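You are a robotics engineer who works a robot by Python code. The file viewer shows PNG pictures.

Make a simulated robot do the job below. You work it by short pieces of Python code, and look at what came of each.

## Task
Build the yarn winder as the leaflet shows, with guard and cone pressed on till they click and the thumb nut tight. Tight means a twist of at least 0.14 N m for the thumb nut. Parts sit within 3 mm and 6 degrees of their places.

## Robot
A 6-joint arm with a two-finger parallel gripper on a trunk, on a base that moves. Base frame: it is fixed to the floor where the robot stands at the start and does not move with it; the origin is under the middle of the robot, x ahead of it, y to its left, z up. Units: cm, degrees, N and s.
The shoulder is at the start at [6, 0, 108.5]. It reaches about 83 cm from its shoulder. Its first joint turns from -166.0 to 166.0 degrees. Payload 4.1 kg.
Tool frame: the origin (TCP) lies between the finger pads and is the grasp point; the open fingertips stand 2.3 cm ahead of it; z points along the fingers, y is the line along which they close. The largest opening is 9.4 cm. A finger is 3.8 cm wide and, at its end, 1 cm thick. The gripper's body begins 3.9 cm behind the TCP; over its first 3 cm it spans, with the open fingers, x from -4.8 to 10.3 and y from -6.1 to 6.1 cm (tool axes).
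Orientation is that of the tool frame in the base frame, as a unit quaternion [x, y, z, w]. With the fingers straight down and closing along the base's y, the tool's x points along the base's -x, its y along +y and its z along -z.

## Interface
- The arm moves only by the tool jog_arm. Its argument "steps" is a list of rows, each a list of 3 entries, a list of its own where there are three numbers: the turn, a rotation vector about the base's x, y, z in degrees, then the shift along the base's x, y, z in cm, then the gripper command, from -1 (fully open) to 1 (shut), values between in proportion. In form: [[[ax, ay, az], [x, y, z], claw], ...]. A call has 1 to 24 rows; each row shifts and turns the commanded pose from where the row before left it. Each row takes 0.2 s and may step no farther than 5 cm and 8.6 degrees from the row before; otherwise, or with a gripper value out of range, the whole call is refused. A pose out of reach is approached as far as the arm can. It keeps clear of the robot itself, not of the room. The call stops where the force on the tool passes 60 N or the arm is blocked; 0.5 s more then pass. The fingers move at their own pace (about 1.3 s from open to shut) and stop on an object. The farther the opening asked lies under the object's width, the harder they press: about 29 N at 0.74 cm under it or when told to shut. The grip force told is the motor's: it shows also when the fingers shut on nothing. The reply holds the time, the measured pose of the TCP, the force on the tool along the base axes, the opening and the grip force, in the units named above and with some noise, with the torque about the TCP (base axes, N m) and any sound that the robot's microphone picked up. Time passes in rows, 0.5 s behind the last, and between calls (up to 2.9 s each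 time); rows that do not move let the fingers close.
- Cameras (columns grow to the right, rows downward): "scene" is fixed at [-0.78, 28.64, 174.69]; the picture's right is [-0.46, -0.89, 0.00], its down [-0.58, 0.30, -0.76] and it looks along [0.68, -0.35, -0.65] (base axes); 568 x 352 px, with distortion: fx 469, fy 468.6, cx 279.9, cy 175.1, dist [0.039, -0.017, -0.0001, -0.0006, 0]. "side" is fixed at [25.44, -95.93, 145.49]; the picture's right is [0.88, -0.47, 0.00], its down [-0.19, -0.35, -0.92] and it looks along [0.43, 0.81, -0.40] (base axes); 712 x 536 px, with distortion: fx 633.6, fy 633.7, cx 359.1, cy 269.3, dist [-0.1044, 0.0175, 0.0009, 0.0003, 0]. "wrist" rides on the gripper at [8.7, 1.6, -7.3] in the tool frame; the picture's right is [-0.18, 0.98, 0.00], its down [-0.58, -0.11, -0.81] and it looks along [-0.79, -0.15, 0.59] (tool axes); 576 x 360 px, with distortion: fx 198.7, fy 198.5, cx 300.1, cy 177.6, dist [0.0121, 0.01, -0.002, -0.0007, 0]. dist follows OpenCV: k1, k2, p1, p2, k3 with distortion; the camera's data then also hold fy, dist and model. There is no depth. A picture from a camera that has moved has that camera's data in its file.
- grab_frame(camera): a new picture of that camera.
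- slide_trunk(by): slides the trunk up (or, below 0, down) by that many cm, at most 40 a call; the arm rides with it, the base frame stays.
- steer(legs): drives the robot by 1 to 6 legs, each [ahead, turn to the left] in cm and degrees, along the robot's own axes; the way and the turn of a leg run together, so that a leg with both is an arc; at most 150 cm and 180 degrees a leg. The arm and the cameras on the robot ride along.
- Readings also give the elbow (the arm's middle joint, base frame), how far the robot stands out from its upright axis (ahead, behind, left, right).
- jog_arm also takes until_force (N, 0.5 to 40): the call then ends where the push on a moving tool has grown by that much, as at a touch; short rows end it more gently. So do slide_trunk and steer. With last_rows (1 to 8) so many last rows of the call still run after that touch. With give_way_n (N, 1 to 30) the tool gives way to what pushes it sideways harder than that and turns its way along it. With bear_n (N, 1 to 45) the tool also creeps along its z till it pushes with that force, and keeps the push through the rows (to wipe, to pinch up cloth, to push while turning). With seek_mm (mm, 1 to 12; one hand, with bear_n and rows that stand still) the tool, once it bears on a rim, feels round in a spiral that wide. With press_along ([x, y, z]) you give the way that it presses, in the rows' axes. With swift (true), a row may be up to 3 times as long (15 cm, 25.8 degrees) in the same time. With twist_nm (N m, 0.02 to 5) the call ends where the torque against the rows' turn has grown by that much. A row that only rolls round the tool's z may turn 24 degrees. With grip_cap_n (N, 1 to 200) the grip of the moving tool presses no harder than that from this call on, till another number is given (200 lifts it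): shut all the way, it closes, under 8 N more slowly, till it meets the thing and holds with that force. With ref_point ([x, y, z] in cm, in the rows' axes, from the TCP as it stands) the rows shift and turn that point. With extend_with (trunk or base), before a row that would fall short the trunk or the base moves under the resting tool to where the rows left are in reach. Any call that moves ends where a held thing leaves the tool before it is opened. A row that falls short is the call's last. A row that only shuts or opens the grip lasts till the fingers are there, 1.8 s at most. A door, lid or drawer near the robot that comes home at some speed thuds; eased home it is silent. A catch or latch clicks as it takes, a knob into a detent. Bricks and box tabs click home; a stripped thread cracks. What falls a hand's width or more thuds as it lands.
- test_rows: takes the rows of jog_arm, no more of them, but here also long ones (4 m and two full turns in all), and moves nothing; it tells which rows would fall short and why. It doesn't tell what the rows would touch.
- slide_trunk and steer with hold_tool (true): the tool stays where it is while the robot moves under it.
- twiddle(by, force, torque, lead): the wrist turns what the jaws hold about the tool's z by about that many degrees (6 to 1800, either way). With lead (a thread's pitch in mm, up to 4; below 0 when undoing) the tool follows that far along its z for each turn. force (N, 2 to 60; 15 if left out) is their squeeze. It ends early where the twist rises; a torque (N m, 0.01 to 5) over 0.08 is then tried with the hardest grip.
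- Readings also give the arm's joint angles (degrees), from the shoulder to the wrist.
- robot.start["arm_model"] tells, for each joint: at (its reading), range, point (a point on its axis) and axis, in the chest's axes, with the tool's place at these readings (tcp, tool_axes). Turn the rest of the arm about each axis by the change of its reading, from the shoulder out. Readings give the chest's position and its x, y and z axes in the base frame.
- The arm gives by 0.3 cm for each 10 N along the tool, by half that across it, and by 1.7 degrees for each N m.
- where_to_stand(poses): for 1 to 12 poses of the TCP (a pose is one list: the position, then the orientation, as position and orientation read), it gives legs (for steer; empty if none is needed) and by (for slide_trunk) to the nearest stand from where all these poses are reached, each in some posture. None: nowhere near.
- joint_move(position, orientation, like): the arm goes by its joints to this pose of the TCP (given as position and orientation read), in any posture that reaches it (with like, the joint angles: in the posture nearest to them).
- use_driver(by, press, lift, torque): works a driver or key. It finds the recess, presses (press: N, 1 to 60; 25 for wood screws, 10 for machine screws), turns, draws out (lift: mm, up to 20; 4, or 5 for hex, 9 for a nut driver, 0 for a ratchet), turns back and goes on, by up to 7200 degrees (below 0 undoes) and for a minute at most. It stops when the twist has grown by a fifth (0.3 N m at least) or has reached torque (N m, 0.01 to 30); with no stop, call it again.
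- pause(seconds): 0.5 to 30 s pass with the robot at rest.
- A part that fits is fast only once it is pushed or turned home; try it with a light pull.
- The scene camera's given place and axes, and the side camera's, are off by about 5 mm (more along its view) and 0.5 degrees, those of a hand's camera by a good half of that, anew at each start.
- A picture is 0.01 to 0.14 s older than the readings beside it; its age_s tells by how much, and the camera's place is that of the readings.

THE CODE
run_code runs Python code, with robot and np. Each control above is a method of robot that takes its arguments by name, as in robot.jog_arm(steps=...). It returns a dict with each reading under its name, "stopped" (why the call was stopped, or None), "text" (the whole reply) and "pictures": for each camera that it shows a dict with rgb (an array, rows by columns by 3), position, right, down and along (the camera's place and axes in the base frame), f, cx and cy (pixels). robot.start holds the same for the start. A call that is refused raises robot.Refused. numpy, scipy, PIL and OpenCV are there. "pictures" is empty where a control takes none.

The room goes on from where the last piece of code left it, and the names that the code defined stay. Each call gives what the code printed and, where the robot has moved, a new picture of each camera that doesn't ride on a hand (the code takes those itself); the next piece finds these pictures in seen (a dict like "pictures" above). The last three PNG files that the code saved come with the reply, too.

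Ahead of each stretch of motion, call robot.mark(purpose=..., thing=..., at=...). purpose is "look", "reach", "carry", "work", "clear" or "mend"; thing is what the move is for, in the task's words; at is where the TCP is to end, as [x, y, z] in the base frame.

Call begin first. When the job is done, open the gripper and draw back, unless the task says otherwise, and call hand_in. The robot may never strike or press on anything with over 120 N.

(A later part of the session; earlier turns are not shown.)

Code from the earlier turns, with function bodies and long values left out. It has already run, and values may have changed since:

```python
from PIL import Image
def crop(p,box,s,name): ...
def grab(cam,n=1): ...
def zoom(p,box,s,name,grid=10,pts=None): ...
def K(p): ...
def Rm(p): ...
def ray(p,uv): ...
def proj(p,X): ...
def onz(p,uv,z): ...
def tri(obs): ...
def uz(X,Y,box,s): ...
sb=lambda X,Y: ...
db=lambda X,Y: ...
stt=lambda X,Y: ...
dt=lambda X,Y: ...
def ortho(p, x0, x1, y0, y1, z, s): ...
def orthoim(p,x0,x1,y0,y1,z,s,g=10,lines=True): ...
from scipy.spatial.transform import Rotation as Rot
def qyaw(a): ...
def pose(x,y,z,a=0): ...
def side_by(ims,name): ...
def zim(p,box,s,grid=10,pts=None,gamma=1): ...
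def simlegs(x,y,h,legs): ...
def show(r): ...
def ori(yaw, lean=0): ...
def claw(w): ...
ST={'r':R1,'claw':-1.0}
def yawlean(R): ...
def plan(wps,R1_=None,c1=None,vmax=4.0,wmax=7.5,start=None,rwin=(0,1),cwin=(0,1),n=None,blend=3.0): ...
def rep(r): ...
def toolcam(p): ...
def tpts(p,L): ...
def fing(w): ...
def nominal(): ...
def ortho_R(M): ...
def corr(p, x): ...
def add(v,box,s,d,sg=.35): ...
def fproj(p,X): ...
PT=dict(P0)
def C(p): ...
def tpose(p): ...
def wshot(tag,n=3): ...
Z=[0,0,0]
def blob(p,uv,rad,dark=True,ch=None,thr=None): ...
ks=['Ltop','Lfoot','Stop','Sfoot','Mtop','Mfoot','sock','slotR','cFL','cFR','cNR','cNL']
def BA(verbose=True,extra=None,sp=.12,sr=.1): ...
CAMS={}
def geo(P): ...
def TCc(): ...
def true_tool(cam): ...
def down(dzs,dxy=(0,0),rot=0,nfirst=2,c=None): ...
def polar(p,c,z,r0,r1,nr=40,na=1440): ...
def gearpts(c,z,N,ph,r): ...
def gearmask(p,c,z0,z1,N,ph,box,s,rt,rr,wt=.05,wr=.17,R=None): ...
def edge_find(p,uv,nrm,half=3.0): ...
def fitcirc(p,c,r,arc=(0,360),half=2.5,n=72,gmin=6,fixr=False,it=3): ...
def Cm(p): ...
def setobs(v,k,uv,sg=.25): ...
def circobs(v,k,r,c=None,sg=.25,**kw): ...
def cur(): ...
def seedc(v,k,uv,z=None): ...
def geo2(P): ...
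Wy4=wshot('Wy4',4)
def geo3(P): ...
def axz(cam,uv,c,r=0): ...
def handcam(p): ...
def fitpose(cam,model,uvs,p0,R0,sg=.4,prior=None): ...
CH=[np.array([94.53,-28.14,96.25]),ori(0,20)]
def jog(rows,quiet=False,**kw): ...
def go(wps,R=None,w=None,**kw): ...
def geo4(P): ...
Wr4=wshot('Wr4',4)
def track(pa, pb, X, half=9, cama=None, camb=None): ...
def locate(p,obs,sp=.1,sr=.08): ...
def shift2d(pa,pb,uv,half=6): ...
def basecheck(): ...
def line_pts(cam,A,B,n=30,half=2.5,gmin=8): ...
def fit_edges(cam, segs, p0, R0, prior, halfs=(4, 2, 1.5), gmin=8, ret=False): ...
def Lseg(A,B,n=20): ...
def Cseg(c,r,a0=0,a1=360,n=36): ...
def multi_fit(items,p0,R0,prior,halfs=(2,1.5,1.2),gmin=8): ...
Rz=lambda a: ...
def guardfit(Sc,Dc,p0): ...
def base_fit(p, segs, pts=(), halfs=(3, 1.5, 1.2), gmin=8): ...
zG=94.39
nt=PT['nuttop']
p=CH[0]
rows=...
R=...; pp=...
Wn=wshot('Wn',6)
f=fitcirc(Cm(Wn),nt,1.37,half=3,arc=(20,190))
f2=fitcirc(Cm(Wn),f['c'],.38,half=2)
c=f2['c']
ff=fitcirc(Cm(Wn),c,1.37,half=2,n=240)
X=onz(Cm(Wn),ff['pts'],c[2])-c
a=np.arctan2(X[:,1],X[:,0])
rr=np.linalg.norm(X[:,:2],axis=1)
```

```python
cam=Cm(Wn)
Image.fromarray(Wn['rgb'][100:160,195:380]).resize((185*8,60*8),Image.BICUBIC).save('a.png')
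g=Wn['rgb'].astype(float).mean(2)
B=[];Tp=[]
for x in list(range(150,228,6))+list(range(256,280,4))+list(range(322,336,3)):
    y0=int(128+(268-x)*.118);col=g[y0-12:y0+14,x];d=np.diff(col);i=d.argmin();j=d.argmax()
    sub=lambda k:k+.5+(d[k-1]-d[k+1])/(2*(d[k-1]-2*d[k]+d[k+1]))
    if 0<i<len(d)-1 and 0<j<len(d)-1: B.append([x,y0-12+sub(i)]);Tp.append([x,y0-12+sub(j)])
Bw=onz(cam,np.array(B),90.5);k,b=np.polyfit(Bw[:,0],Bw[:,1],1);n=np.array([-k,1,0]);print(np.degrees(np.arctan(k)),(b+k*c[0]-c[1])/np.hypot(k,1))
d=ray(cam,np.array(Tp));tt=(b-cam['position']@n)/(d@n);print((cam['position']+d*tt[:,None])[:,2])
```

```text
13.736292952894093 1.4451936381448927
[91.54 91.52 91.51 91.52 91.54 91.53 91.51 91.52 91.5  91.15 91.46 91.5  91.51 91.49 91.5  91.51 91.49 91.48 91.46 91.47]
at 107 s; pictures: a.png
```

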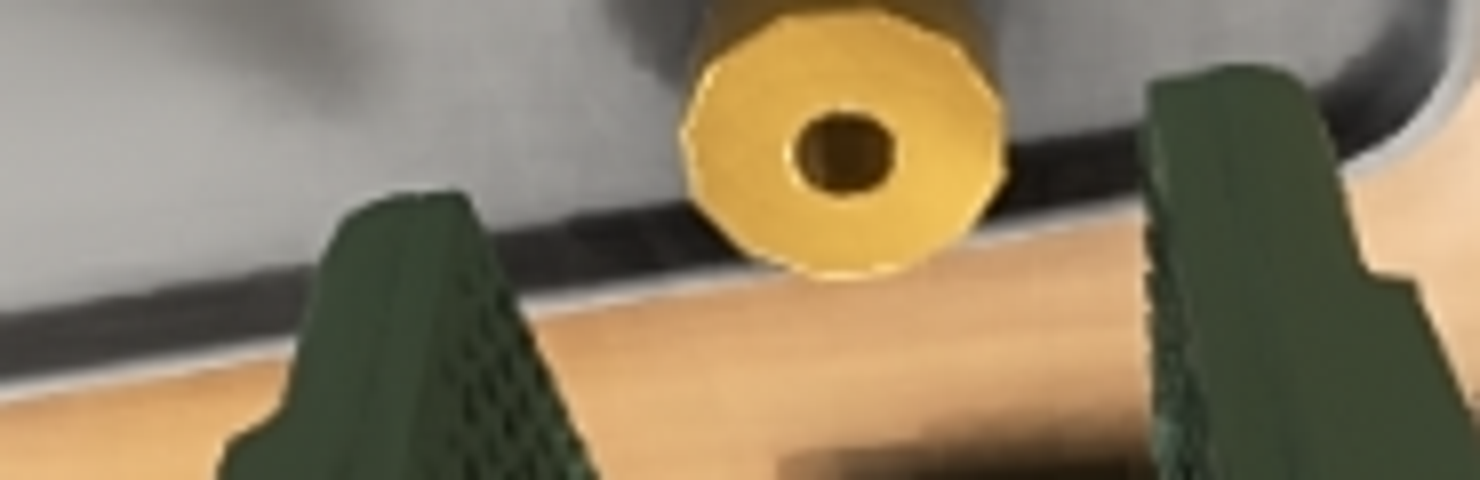

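```python
p=CH[0];dz=cur()[0][2]-93.63
rows=down(list(np.array([.35,.5,.5,.5,.4,.25,.15,.1])*dz/2.75),(-.02,-.02),rot=97.4-102.6,nfirst=4,c=claw(4.0))
r=jog(rows+[[Z,Z,claw(4.0)],[Z,Z,1.0]],until_force=5)
Wn2=wshot('Wn2',6)
fn=fitcirc(handcam(Wn2),[0,0,cur()[0][2]-92.05],.427,half=4);print(fn['c'],fn['r'],fn['rms'])
zim(Wn2,(230,90,370,200),8,10,fn['pts'],.8).save('a.png')
```

```text
time: 109.5 | position: [66.96, -18.02, 93.39] | wrist_force: [-1.0, 0.4, 0.2] | mean force: [-0.39, -0.12, 0.72] | wrist_torque: [0.01, -0.01, -0.01] | grip_width: 2.52 | grip_force: 29.0 | joint angles: [-4.8, 26.3, 0.0, 114.0, 0.0, 39.7, -84.8] | joints allow a turn about the tool's z of: [250.0, -80.0] | yaw,lean,roll (np.float64(97.29), np.float64(-0.09), np.float64(0.08))
   aim [ 66.9  -18.02  93.6 ] [97.8 -0.   0. ] measured [ 66.92 -18.06  93.49]
Wn2 tcp by camera data [ 66.89 -18.1   93.58] [97.55  0.15 -0.14]
[-0.06  0.01  1.44] 0.42170005966892876 0.12268901848892597
at 110 s; pictures: scene, side, a.png
```

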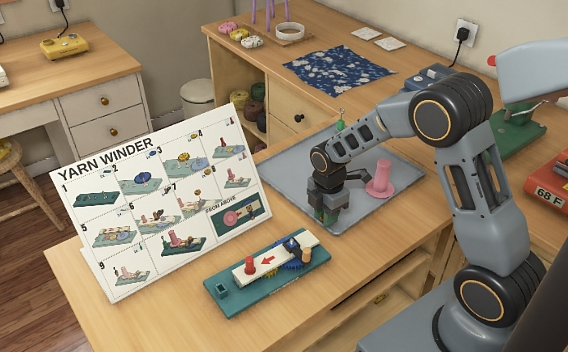

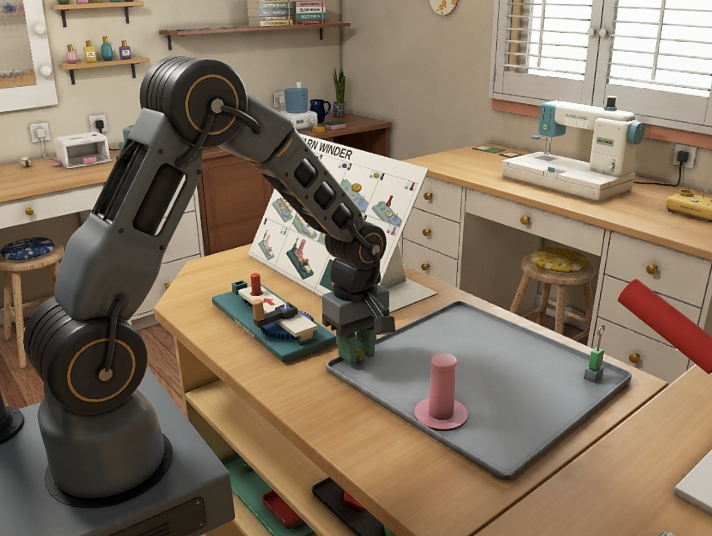

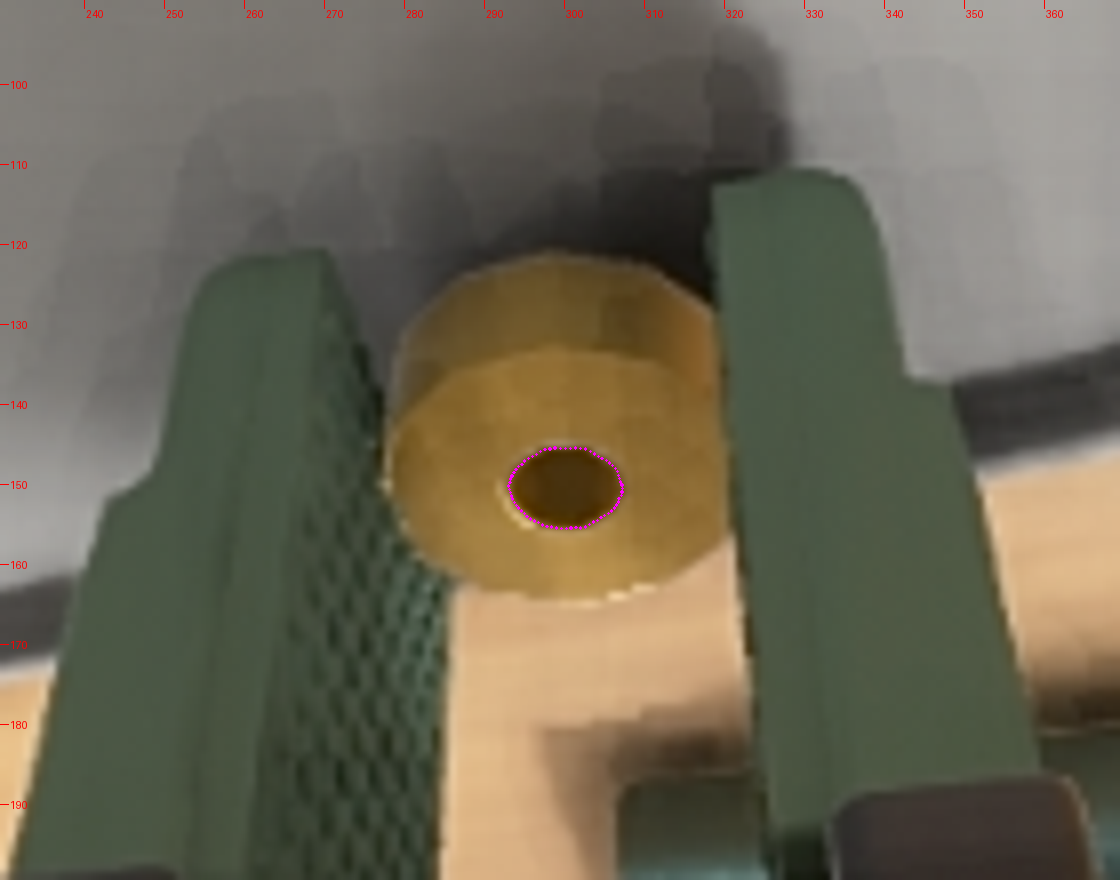

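```python
fa=fitcirc(handcam(Wn),[0,0,4.33],1.366,half=3,n=120);print(fa['c'],fa['r'])
fb=fitcirc(handcam(Wn2),[-.06,0,1.44],1.366,half=2,n=120,arc=[(-60,60),(110,250)],gmin=4);print(fb['c'],fb['r'])
zn=(1.44+6.85)*fa['r']/fb['r']-6.85
pn=onz(handcam(Wn2),fn['uv'],zn);print(zn,pn)
Rp=ori(183);tgt=np.r_[PT['Lfoot'][:2],96.93+.5+1.55]-Rp.apply(pn);print(tgt)
robot.mark(purpose='carry',thing='thumb nut',at=[float(tgt[0]),float(tgt[1]),99.9])
rows=go([[CH[0][0],CH[0][1],103],[tgt[0],tgt[1],103.6],tgt+[0,0,1.0]],Rp,vmax=3,wmax=8.4,rwin=(.13,1),blend=2.5)+down([.4,.3,.2,.1])
print(len(rows));r=jog(rows)
Wn3=wshot('Wn3',6);Dc=grab('side',6);Sc=grab('scene',6)
zim(Wn3,(0,0,576,240),2.6,20,proj(Cm(Wn3),[PT[k] for k in ks+['redin']]),.8).save('a.png')
side_by([zim(Dc,(250,260,320,340),9,10,proj(CAMS['D'],[PT['Ltop']])),zim(Sc,(255,200,325,280),9,10,proj(CAMS['S'],[PT['Ltop']]))],'b.png')
```

```text
[-0.    0.01  4.33] 1.364928055618525
[-0.04  0.01  1.44] 1.3360852800226828
1.618960589765253 [-0.24 -0.03  1.62]
[ 60.58  -4.85 100.6 ]
18
time: 113.4 | position: [60.54, -4.89, 100.66] | wrist_force: [0.4, 0.3, -0.6] | wrist_torque: [0.01, -0.03, 0.01] | grip_width: 2.55 | grip_force: 29.1 | joint angles: [-25.4, 16.8, 0.0, 113.4, 0.1, 49.7, -149.4] | joints allow a turn about the tool's z of: [320.0, -20.0] | yaw,lean,roll (np.float64(-177.59), np.float64(-0.12), np.float64(0.11))
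   aim [ 60.58  -4.85 100.6 ] [-177.    0.    0.] measured [ 60.62  -4.92 100.71]
Wn3 tcp by camera data [ 60.69  -4.96 100.76] [-177.42    0.06    0.12]
at 113 s; pictures: scene, side, a.png, b.png
```

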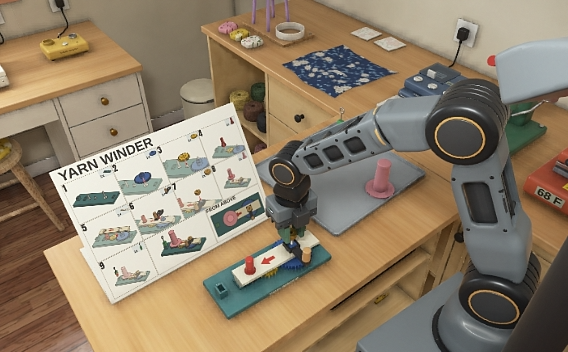

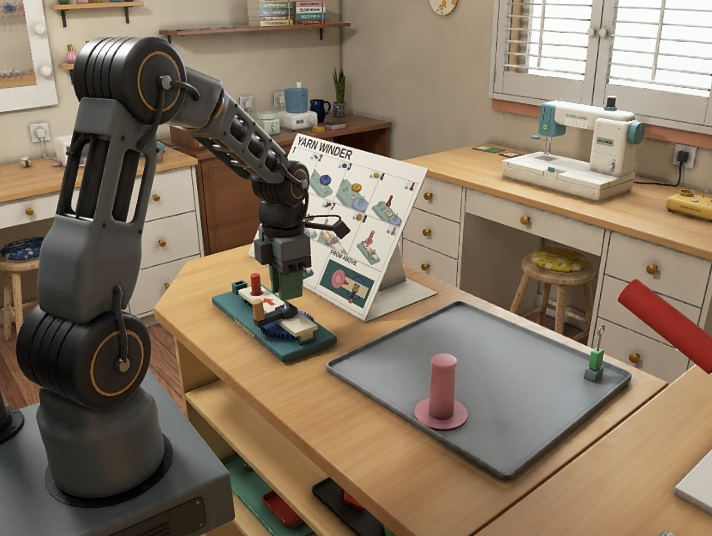

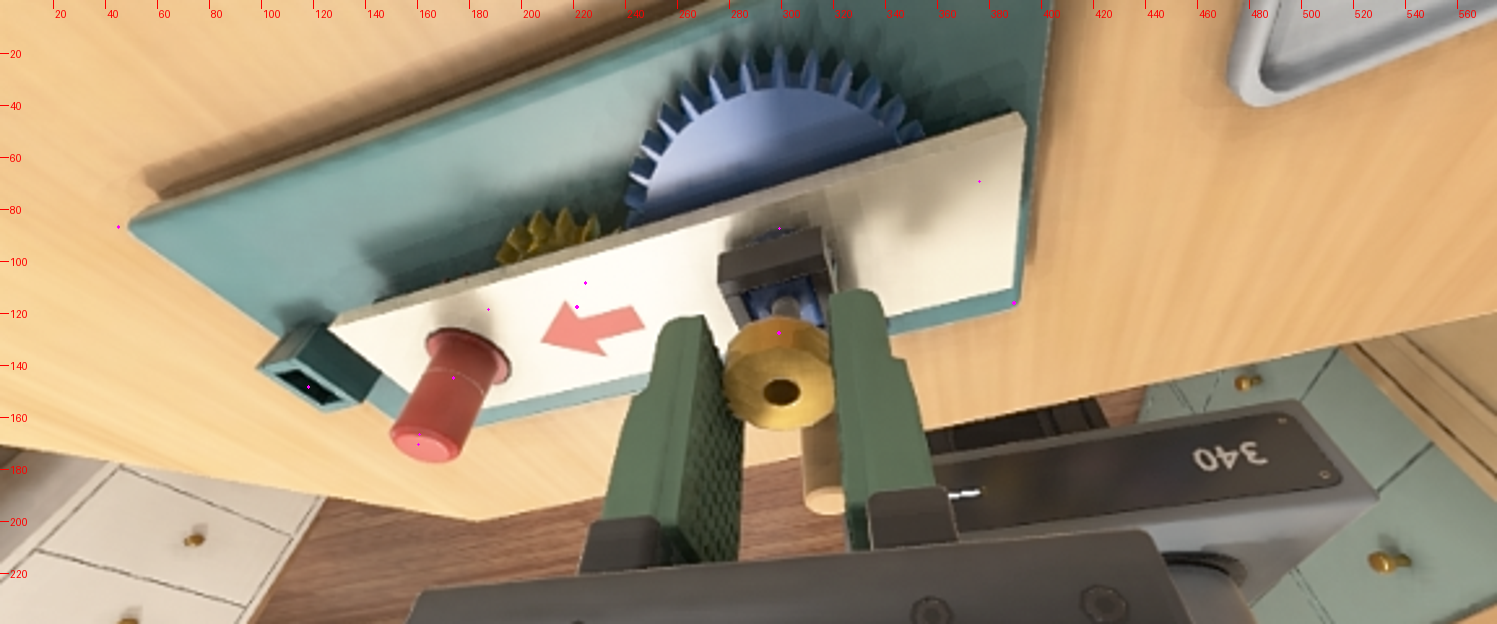

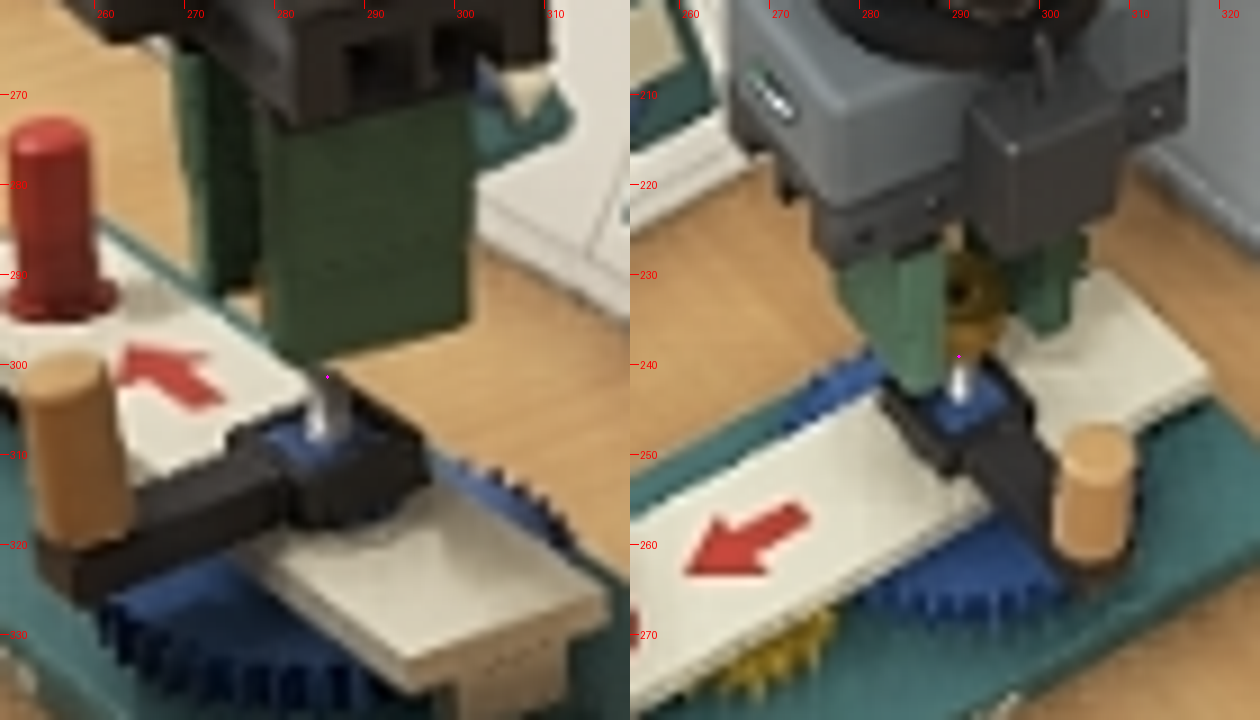

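```python
bsegs2=[Lseg([-6,2.2,zG],[13.5,2.2,zG],35),Lseg([3.5,-2.2,zG],[9,-2.2,zG],10),Lseg([-6,-2.2,zG],[-3.5,-2.2,zG],6),Lseg([-6.35,-1.8,zG],[-6.35,1.8,zG],8),Lseg([14.35,-0.5,zG],[14.35,1.8,zG],8),Cseg([11,0,97.99],.88,170,350,14),Cseg([0,0,93.05],4.19,45,135,30)]
cam,q=base_fit(Wn3,bsegs2)
t,R=true_tool(cam);fn3=fitcirc(handcam(Wn3),[-.17,0,1.55],.427,half=2);print(fn3['c'],fn3['r'])
print(t,yawlean(R),'bore',t+R.apply(fn3['c']+[0,0,1.5]),'post',PT['Ltop'])
uS=blob(Sc,(291.3,231.9),3);X,res=tri([(cam,fn3['uv']),(CAMS['S'],uS)]);print(uS,X,res,R.inv().apply(X-t))
ax=[PT['Lfoot']+[0,0,h] for h in np.arange(3.7,8,.5)]
zim(Wn3,(260,80,340,170),11,10,np.r_[q,proj(cam,ax)],.7).save('a.png')
```

```text
shift [ 0.1  0.1 -0.1] rot [-0.01 -0.02 -0.03] n 71 med px 0.16 []
[-0.18 -0.01  1.55] 0.4324318678293898
[ 60.72  -4.82 100.61] (np.float64(-177.43), np.float64(0.07), np.float64(0.16)) bore [60.54 -4.81 97.56] post [60.34 -4.83 96.93]
[292.33 231.41] [60.51 -4.99 99.12] [array([3.02, 0.76]), array([-0.84,  0.21])] [-0.22  0.17  1.49]
at 113 s; pictures: a.png
```

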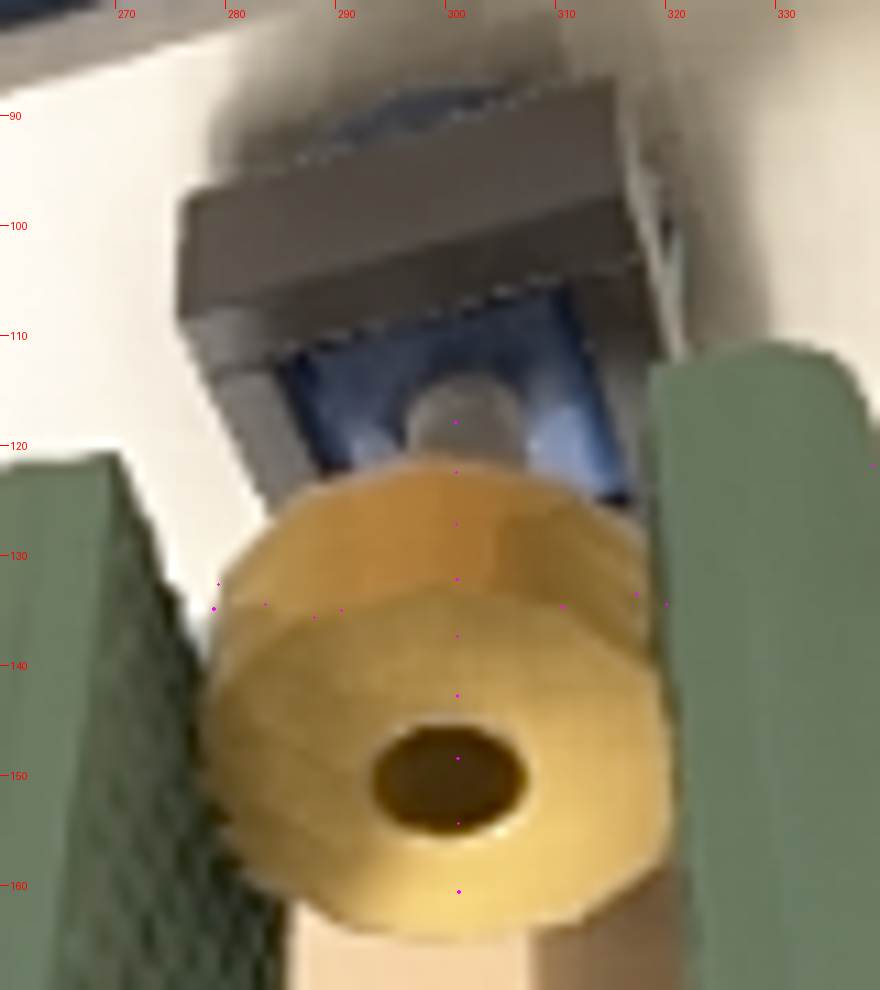

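```python
bsegs2=[Lseg([-6,-2.2,zG],[13.5,-2.2,zG],35),Lseg([5,2.2,zG],[10.5,2.2,zG],12),Lseg([-6,2.2,zG],[-3.5,2.2,zG],6),Lseg([-6.35,-1.8,zG],[-6.35,1.8,zG],8),Lseg([14.35,-2,zG],[14.35,0.3,zG],8),Cseg([11,0,97.99],.88,-10,140,14),Cseg([0,0,93.05],4.19,225,340,50)]
cam,q=base_fit(Wn3,bsegs2)
t,R=true_tool(cam)
print(t,yawlean(R),'bore',t+R.apply(fn3['c']+[0,0,1.5]),'post',PT['Ltop'])
for uS in([291.3,231.9],):
    X,res=tri([(cam,fn3['uv']),(CAMS['S'],np.array(uS))]);print(uS,X,res,R.inv().apply(X-t))
f=fitcirc(cam,np.r_[PT['Lfoot'][:2],95.7],.41,arc=(-80,80),half=1.5,gmin=3,fixr=True);print('post foot on the square',f['c'])
zim(Wn3,(100,10,420,190),4.5,10,np.r_[q,proj(cam,ax),f['pts']],.8).save('a.png')
fin=[t+R.apply([sx*1.85,sy*(1.28+k),2.27]) for sx in(1,-1) for sy in(1,-1) for k in(0,1)]
side_by([zim(Dc,(260,270,310,320),13,10,proj(CAMS['D'],fin)),zim(Sc,(265,210,315,260),13,10,proj(CAMS['S'],fin+[t+R.apply(fn3['c'])]),.7)],'b.png')
```

```text
shift [ 0.12  0.14 -0.04] rot [ 0.02 -0.01 -0.02] n 119 med px 0.16 []
[ 60.74  -4.79 100.67] (np.float64(-177.42), np.float64(0.04), np.float64(0.14)) bore [60.56 -4.78 97.62] post [60.34 -4.83 96.93]
[291.3, 231.9] [60.49 -4.85 99.09] [array([1.27, 0.32]), array([-0.36,  0.09])] [-0.25  0.06  1.58]
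post foot on the square [60.25 -4.89 95.7 ]
at 113 s; pictures: a.png, b.png
```

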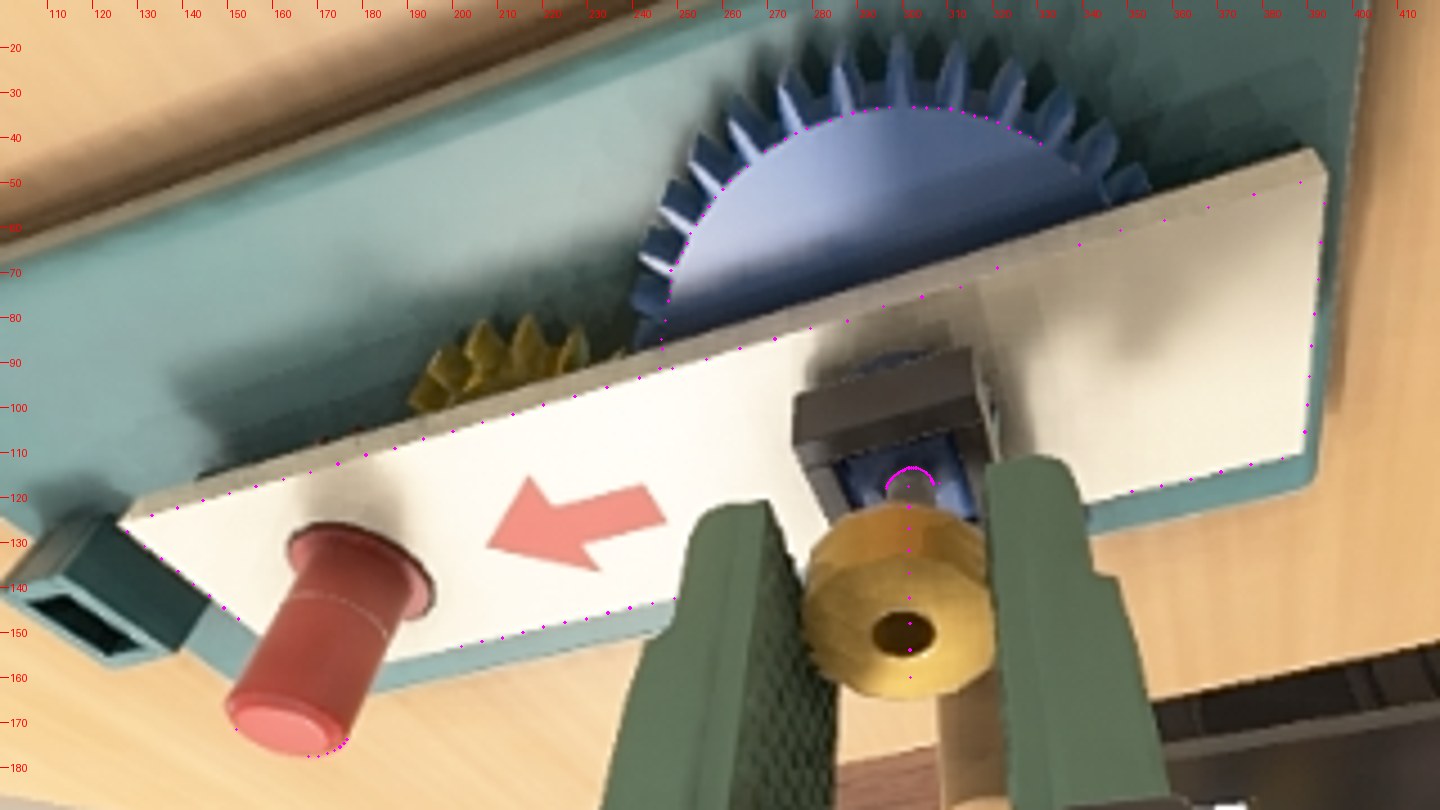

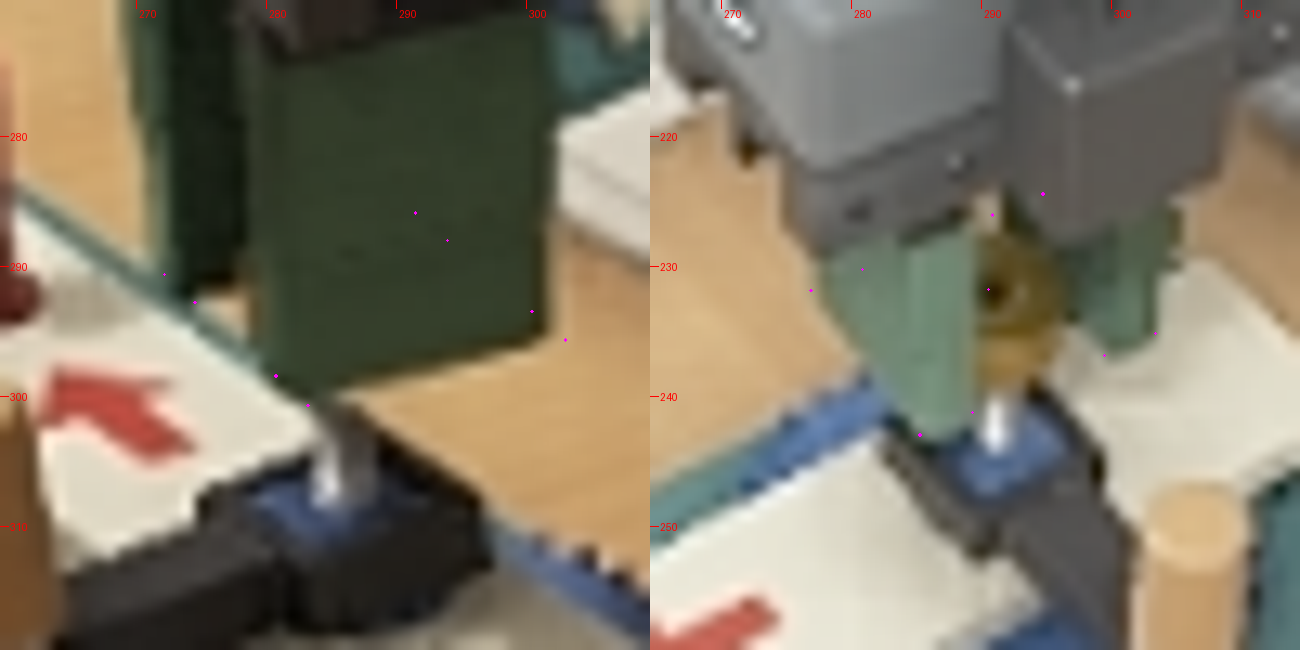

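```python
rows=down([.08,.1,.12,.12,.12,.12,.12,.12,.12,.12,.12,.12,.12,.12,.12,.12,.12],(-.21,-.04))
r=jog(rows,until_force=4)
Wn4=wshot('Wn4',6);Dc=grab('side',6);Sc=grab('scene',6)
cam,q=base_fit(Wn4,bsegs2)
t,R=true_tool(cam);fn4=fitcirc(handcam(Wn4),[-.17,0,1.55],.427,half=2);print(fn4['c'],fn4['r'])
print(t,yawlean(R),'bore',t+R.apply(fn4['c']+[0,0,1.5]),'post',PT['Ltop'])
zim(Wn4,(260,90,340,180),10,10,proj(cam,ax),.6).save('a.png')
side_by([zim(Dc,(260,275,310,325),13,10),zim(Sc,(265,210,315,260),13,10,None,.7)],'b.png')
```

```text
time: 116.5 | position: [60.22, -4.83, 99.34] | wrist_force: [0.6, -0.6, 1.1] | wrist_torque: [-0.05, 0.0, 0.0] | grip_width: 2.55 | grip_force: 28.7 | joint angles: [-25.5, 17.9, 0.0, 114.6, 0.1, 47.5, -149.3] | joints allow a turn about the tool's z of: [320.0, -20.0] | stopped in row 13: the force on the tool changed by as much as was asked; the commanded pose now lies on the row's line, as far along as the tool got | yaw,lean,roll (np.float64(-177.59), np.float64(-0.0), np.float64(0.11))
   aim [60.37 -4.89 99.33] [-177.    0.    0.] measured [60.38 -4.93 99.33]
Wn4 tcp by camera data [60.54 -5.03 99.32] [-177.35    0.1    -0.04]
shift [0.11 0.04 0.04] rot [-0.01 -0.01 -0.07] n 112 med px 0.13 []
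[-0.17 -0.01  1.55] 0.4292683046226546
[60.5  -4.88 99.37] (np.float64(-177.32), np.float64(0.1), np.float64(0.03)) bore [60.32 -4.88 96.32] post [60.34 -4.83 96.93]
at 117 s; pictures: scene, side, a.png, b.png
```

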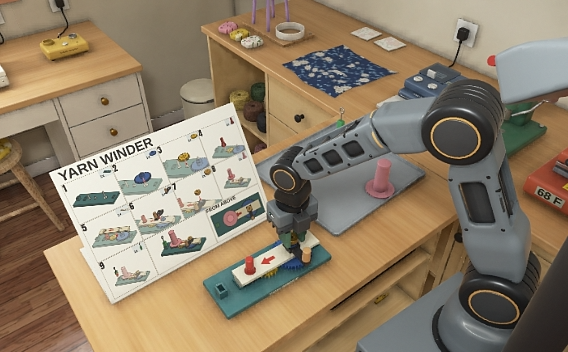

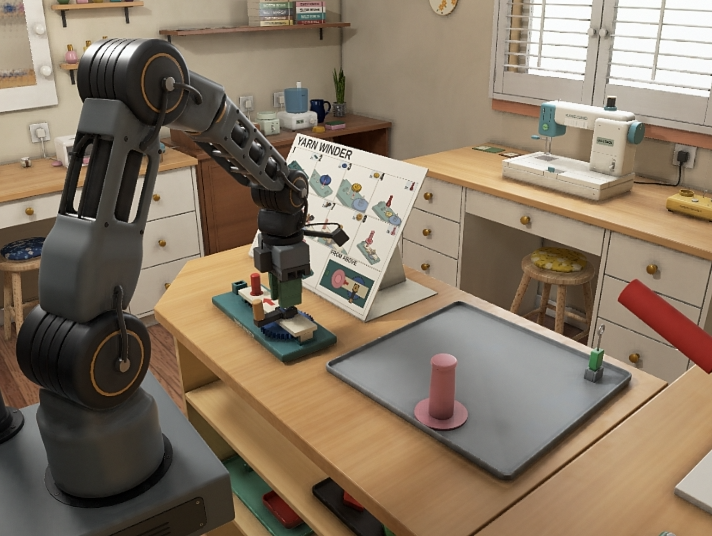

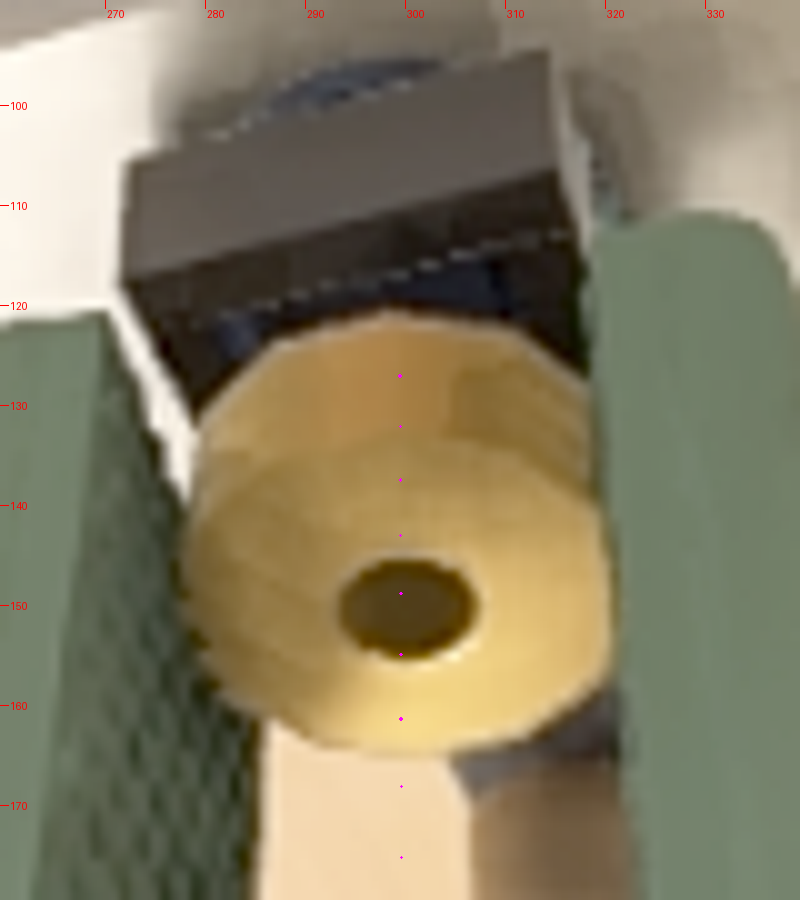

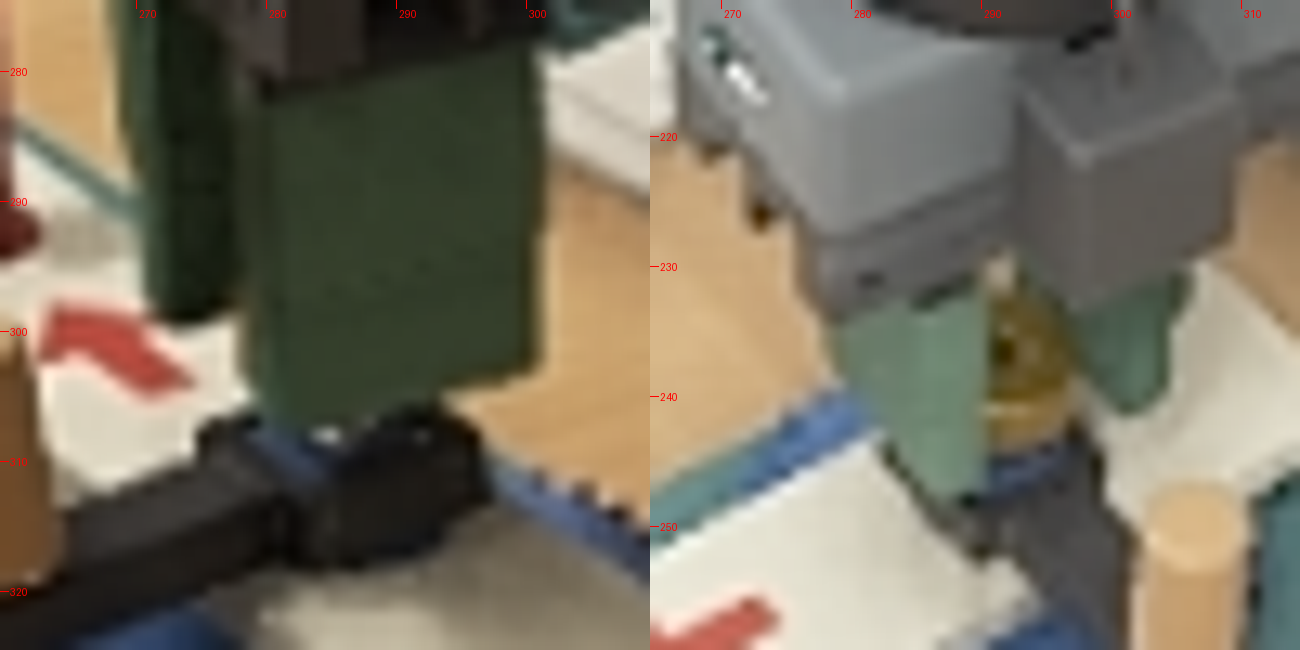

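```python
robot.mark(purpose='work',thing='thumb nut',at=[60.34,-4.83,98.75])
ref=R.apply([-.17,-.01,0]);zt=R.apply([0,0,1])
angs=[12,20]+[24]*10+[20,12]
rows=[[[0,0,-a],Z,1.0] for a in angs]
try:
    r=jog(rows,bear_n=3,twist_nm=.15,ref_point=ref.tolist())
except robot.Refused as e:
    print('refused',e)
Wn5=wshot('Wn5',6)
fn5=fitcirc(handcam(Wn5),[-.17,0,1.55],.427,half=2);print(fn5['c'],fn5['r'])
zim(Wn5,(100,0,500,240),3.6,20,None,.8).save('a.png')
```

```text
time: 120.1 | position: [60.21, -4.89, 99.23] | wrist_force: [-0.8, -2.8, 2.8] | wrist_torque: [-0.01, 0.05, 0.03] | grip_width: 2.55 | grip_force: 29.0 | joint angles: [-25.5, 18.2, 0.0, 114.4, 0.1, 47.6, 154.5] | joints allow a turn about the tool's z of: [10.0, -320.0] | yaw,lean,roll (np.float64(-121.33), np.float64(-0.01), np.float64(0.26))
   aim [60.37 -4.89 99.22] [-121.    0.    0.] measured [60.34 -4.92 99.22]
Wn5 tcp by camera data [60.48 -4.95 99.2 ] [-121.19    0.22    0.18]
[-0.18 -0.01  1.55] 0.4270026018253756
at 120 s; pictures: scene, side, a.png
```

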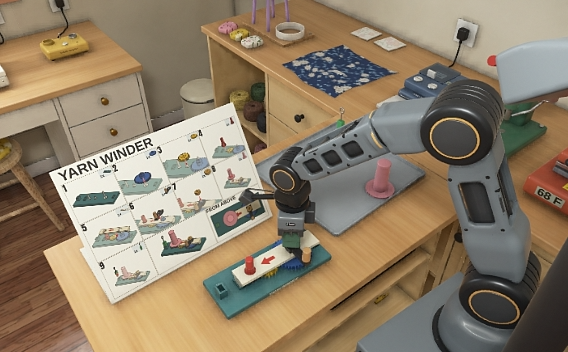

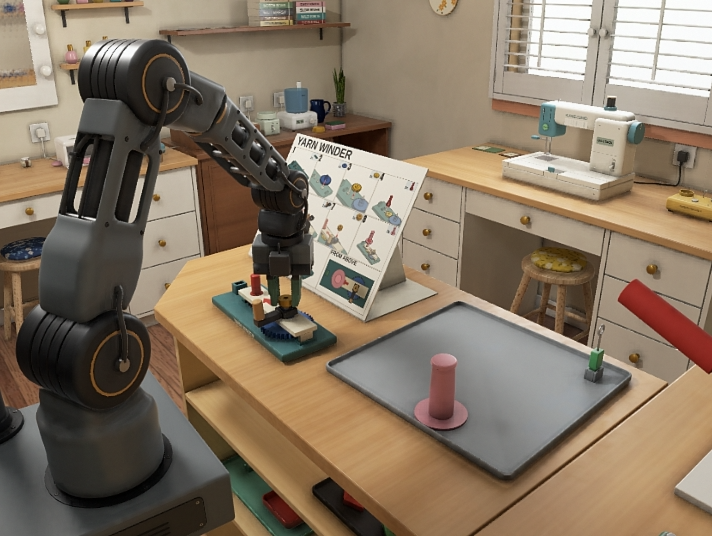

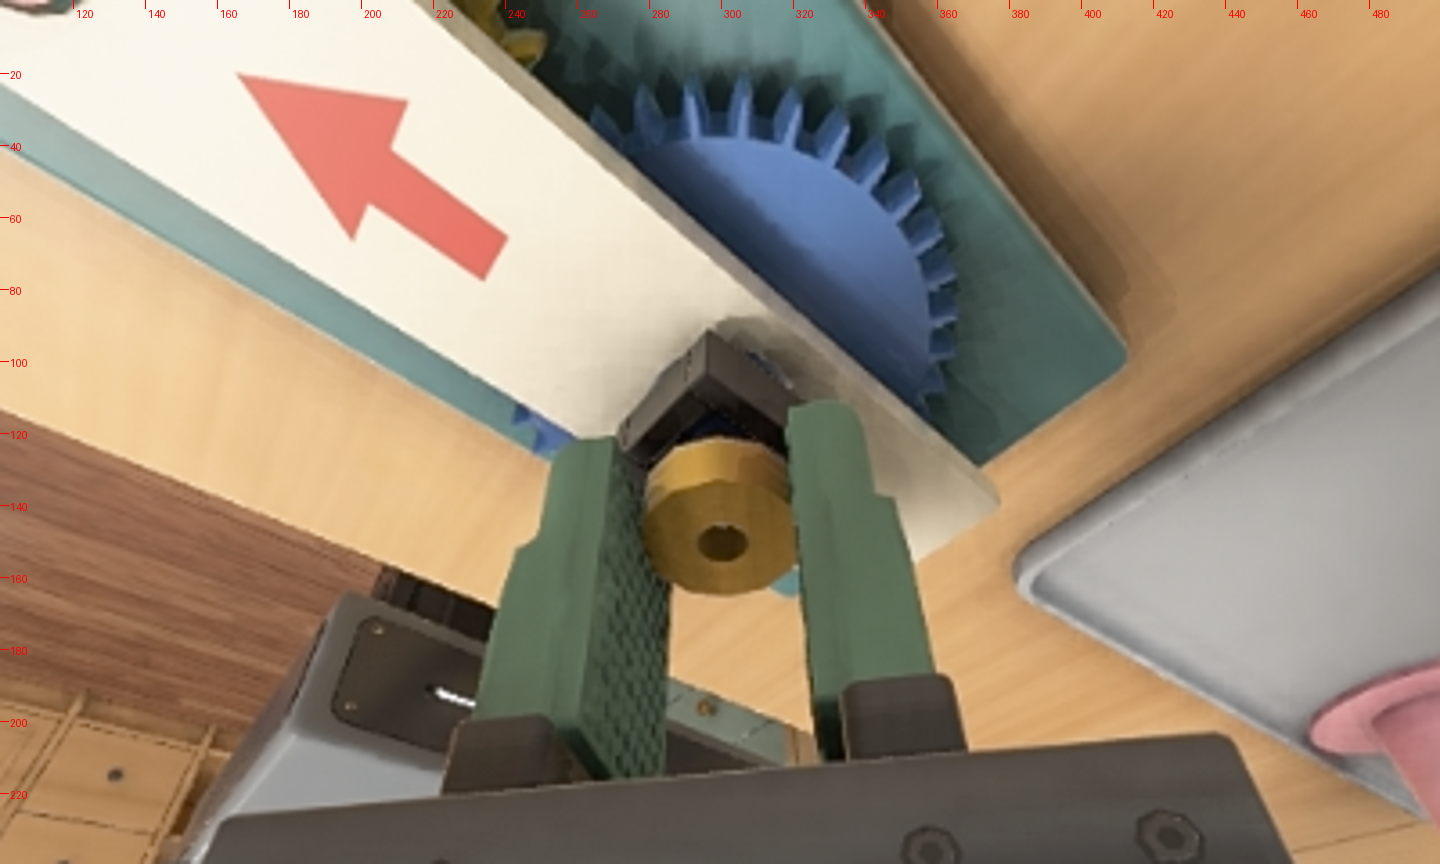

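```python
Rn_=cur()[1];sh=Rn_.apply([-.18,-.01,0])+[-.01,-.04,0];sh[2]=0.05;print(sh)
co=claw(3.5)
rows=[[Z,Z,co],[[0,0,6],sh.tolist(),co]]+[[[0,0,a],Z,co] for a in(18,24,24,24,24,20,10)]
r=jog(rows)
Wn6=wshot('Wn6',6)
fn6=fitcirc(handcam(Wn6),[0,0,1.6],.427,half=3);print(fn6['c'],fn6['r'])
zim(Wn6,(200,60,400,220),5,20,fn6['pts'],.8).save('a.png')
```

```text
[-0.11 -0.19  0.05]
time: 122.5 | position: [60.19, -4.88, 99.02] | wrist_force: [-0.4, 0.1, 0.1] | wrist_torque: [0.02, 0.03, 0.0] | grip_width: 3.53 | grip_force: 0.0 | joint angles: [-25.6, 18.0, 0.0, 114.6, -0.4, 47.4, 4.6] | joints allow a turn about the tool's z of: [160.0, -170.0] | yaw,lean,roll (np.float64(29.18), np.float64(0.02), np.float64(0.36))
   aim [60.26 -5.08 99.27] [29.  0.  0.] measured [60.25 -4.95 99.11]
Wn6 tcp by camera data [60.3  -5.03 99.2 ] [29.22  0.01  0.37]
[-0.25  0.01  1.6 ] 0.4303437547638899
at 122 s; pictures: scene, side, a.png
```

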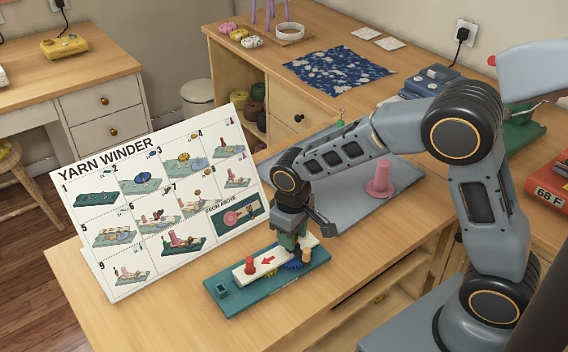

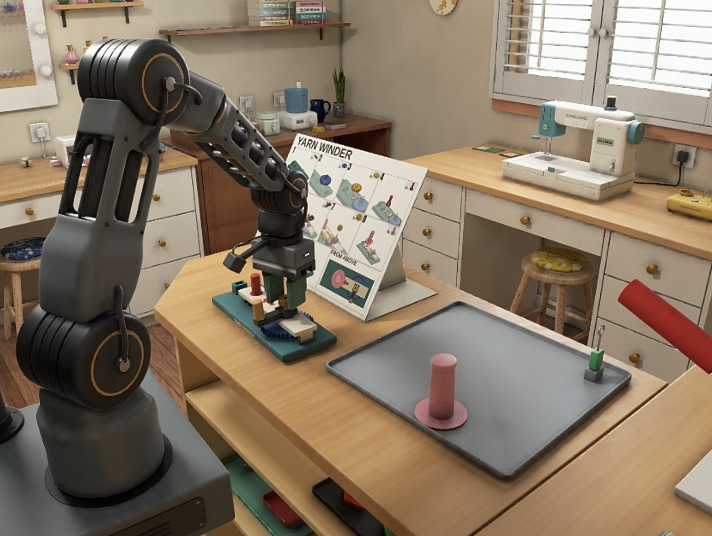

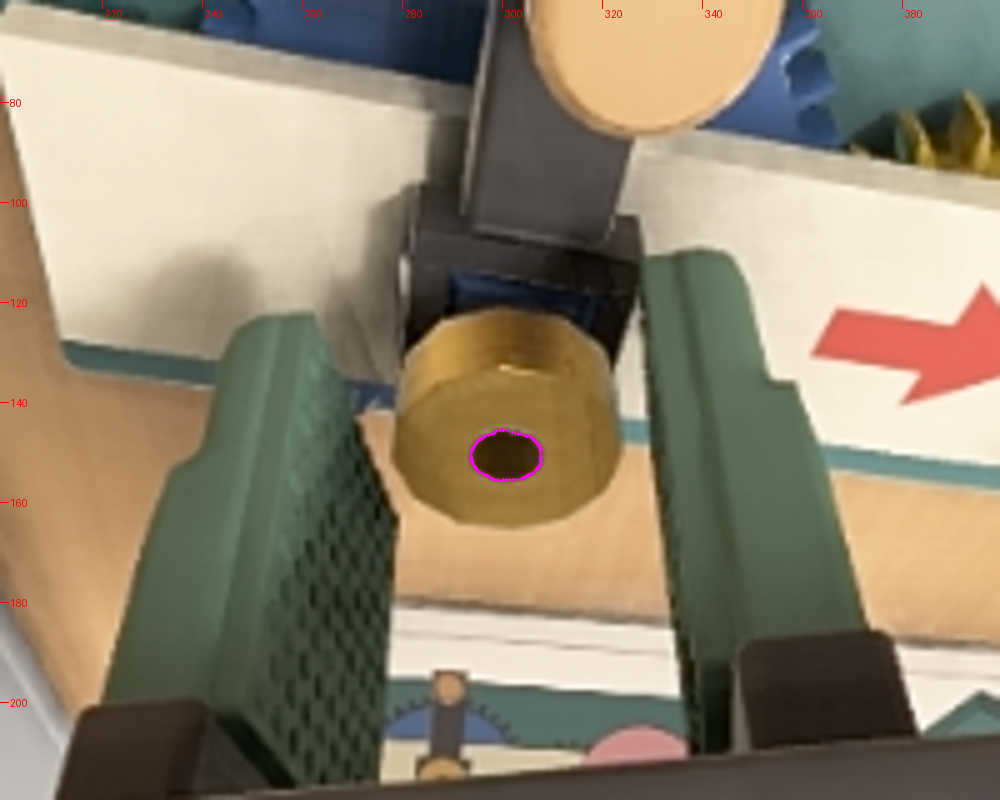

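```python
r=robot.twiddle(by=1800,force=15,torque=0.2,lead=1.25);ST['r']=r;rep(r)
Wn7=wshot('Wn7',6);Dc=grab('side',6);Sc=grab('scene',6)
zim(Wn7,(100,0,500,240),3.6,20,None,.8).save('a.png')
side_by([zim(Dc,(245,270,325,345),9,10),zim(Sc,(255,205,335,280),9,10,None,.8)],'b.png')
```

```text
time: 181.9 | position: [60.18, -4.83, 98.75] | wrist_force: [0.6, -0.2, -0.3] | mean force: [0.04, -0.13, -0.06] | wrist_torque: [0.03, 0.02, -0.03] | grip_width: 4.26 | grip_force: 0.0 | joint angles: [-25.3, 18.8, 0.0, 114.3, 0.5, 47.8, 144.5] | fingers rolled: 1040.0 | strokes: 7 | yaw,lean,roll (np.float64(-111.86), np.float64(0.5), np.float64(0.89))
Wn7 tcp by camera data [60.42 -4.86 98.7 ] [-111.77    0.53    0.75]
at 182 s; pictures: scene, side, a.png, b.png
```

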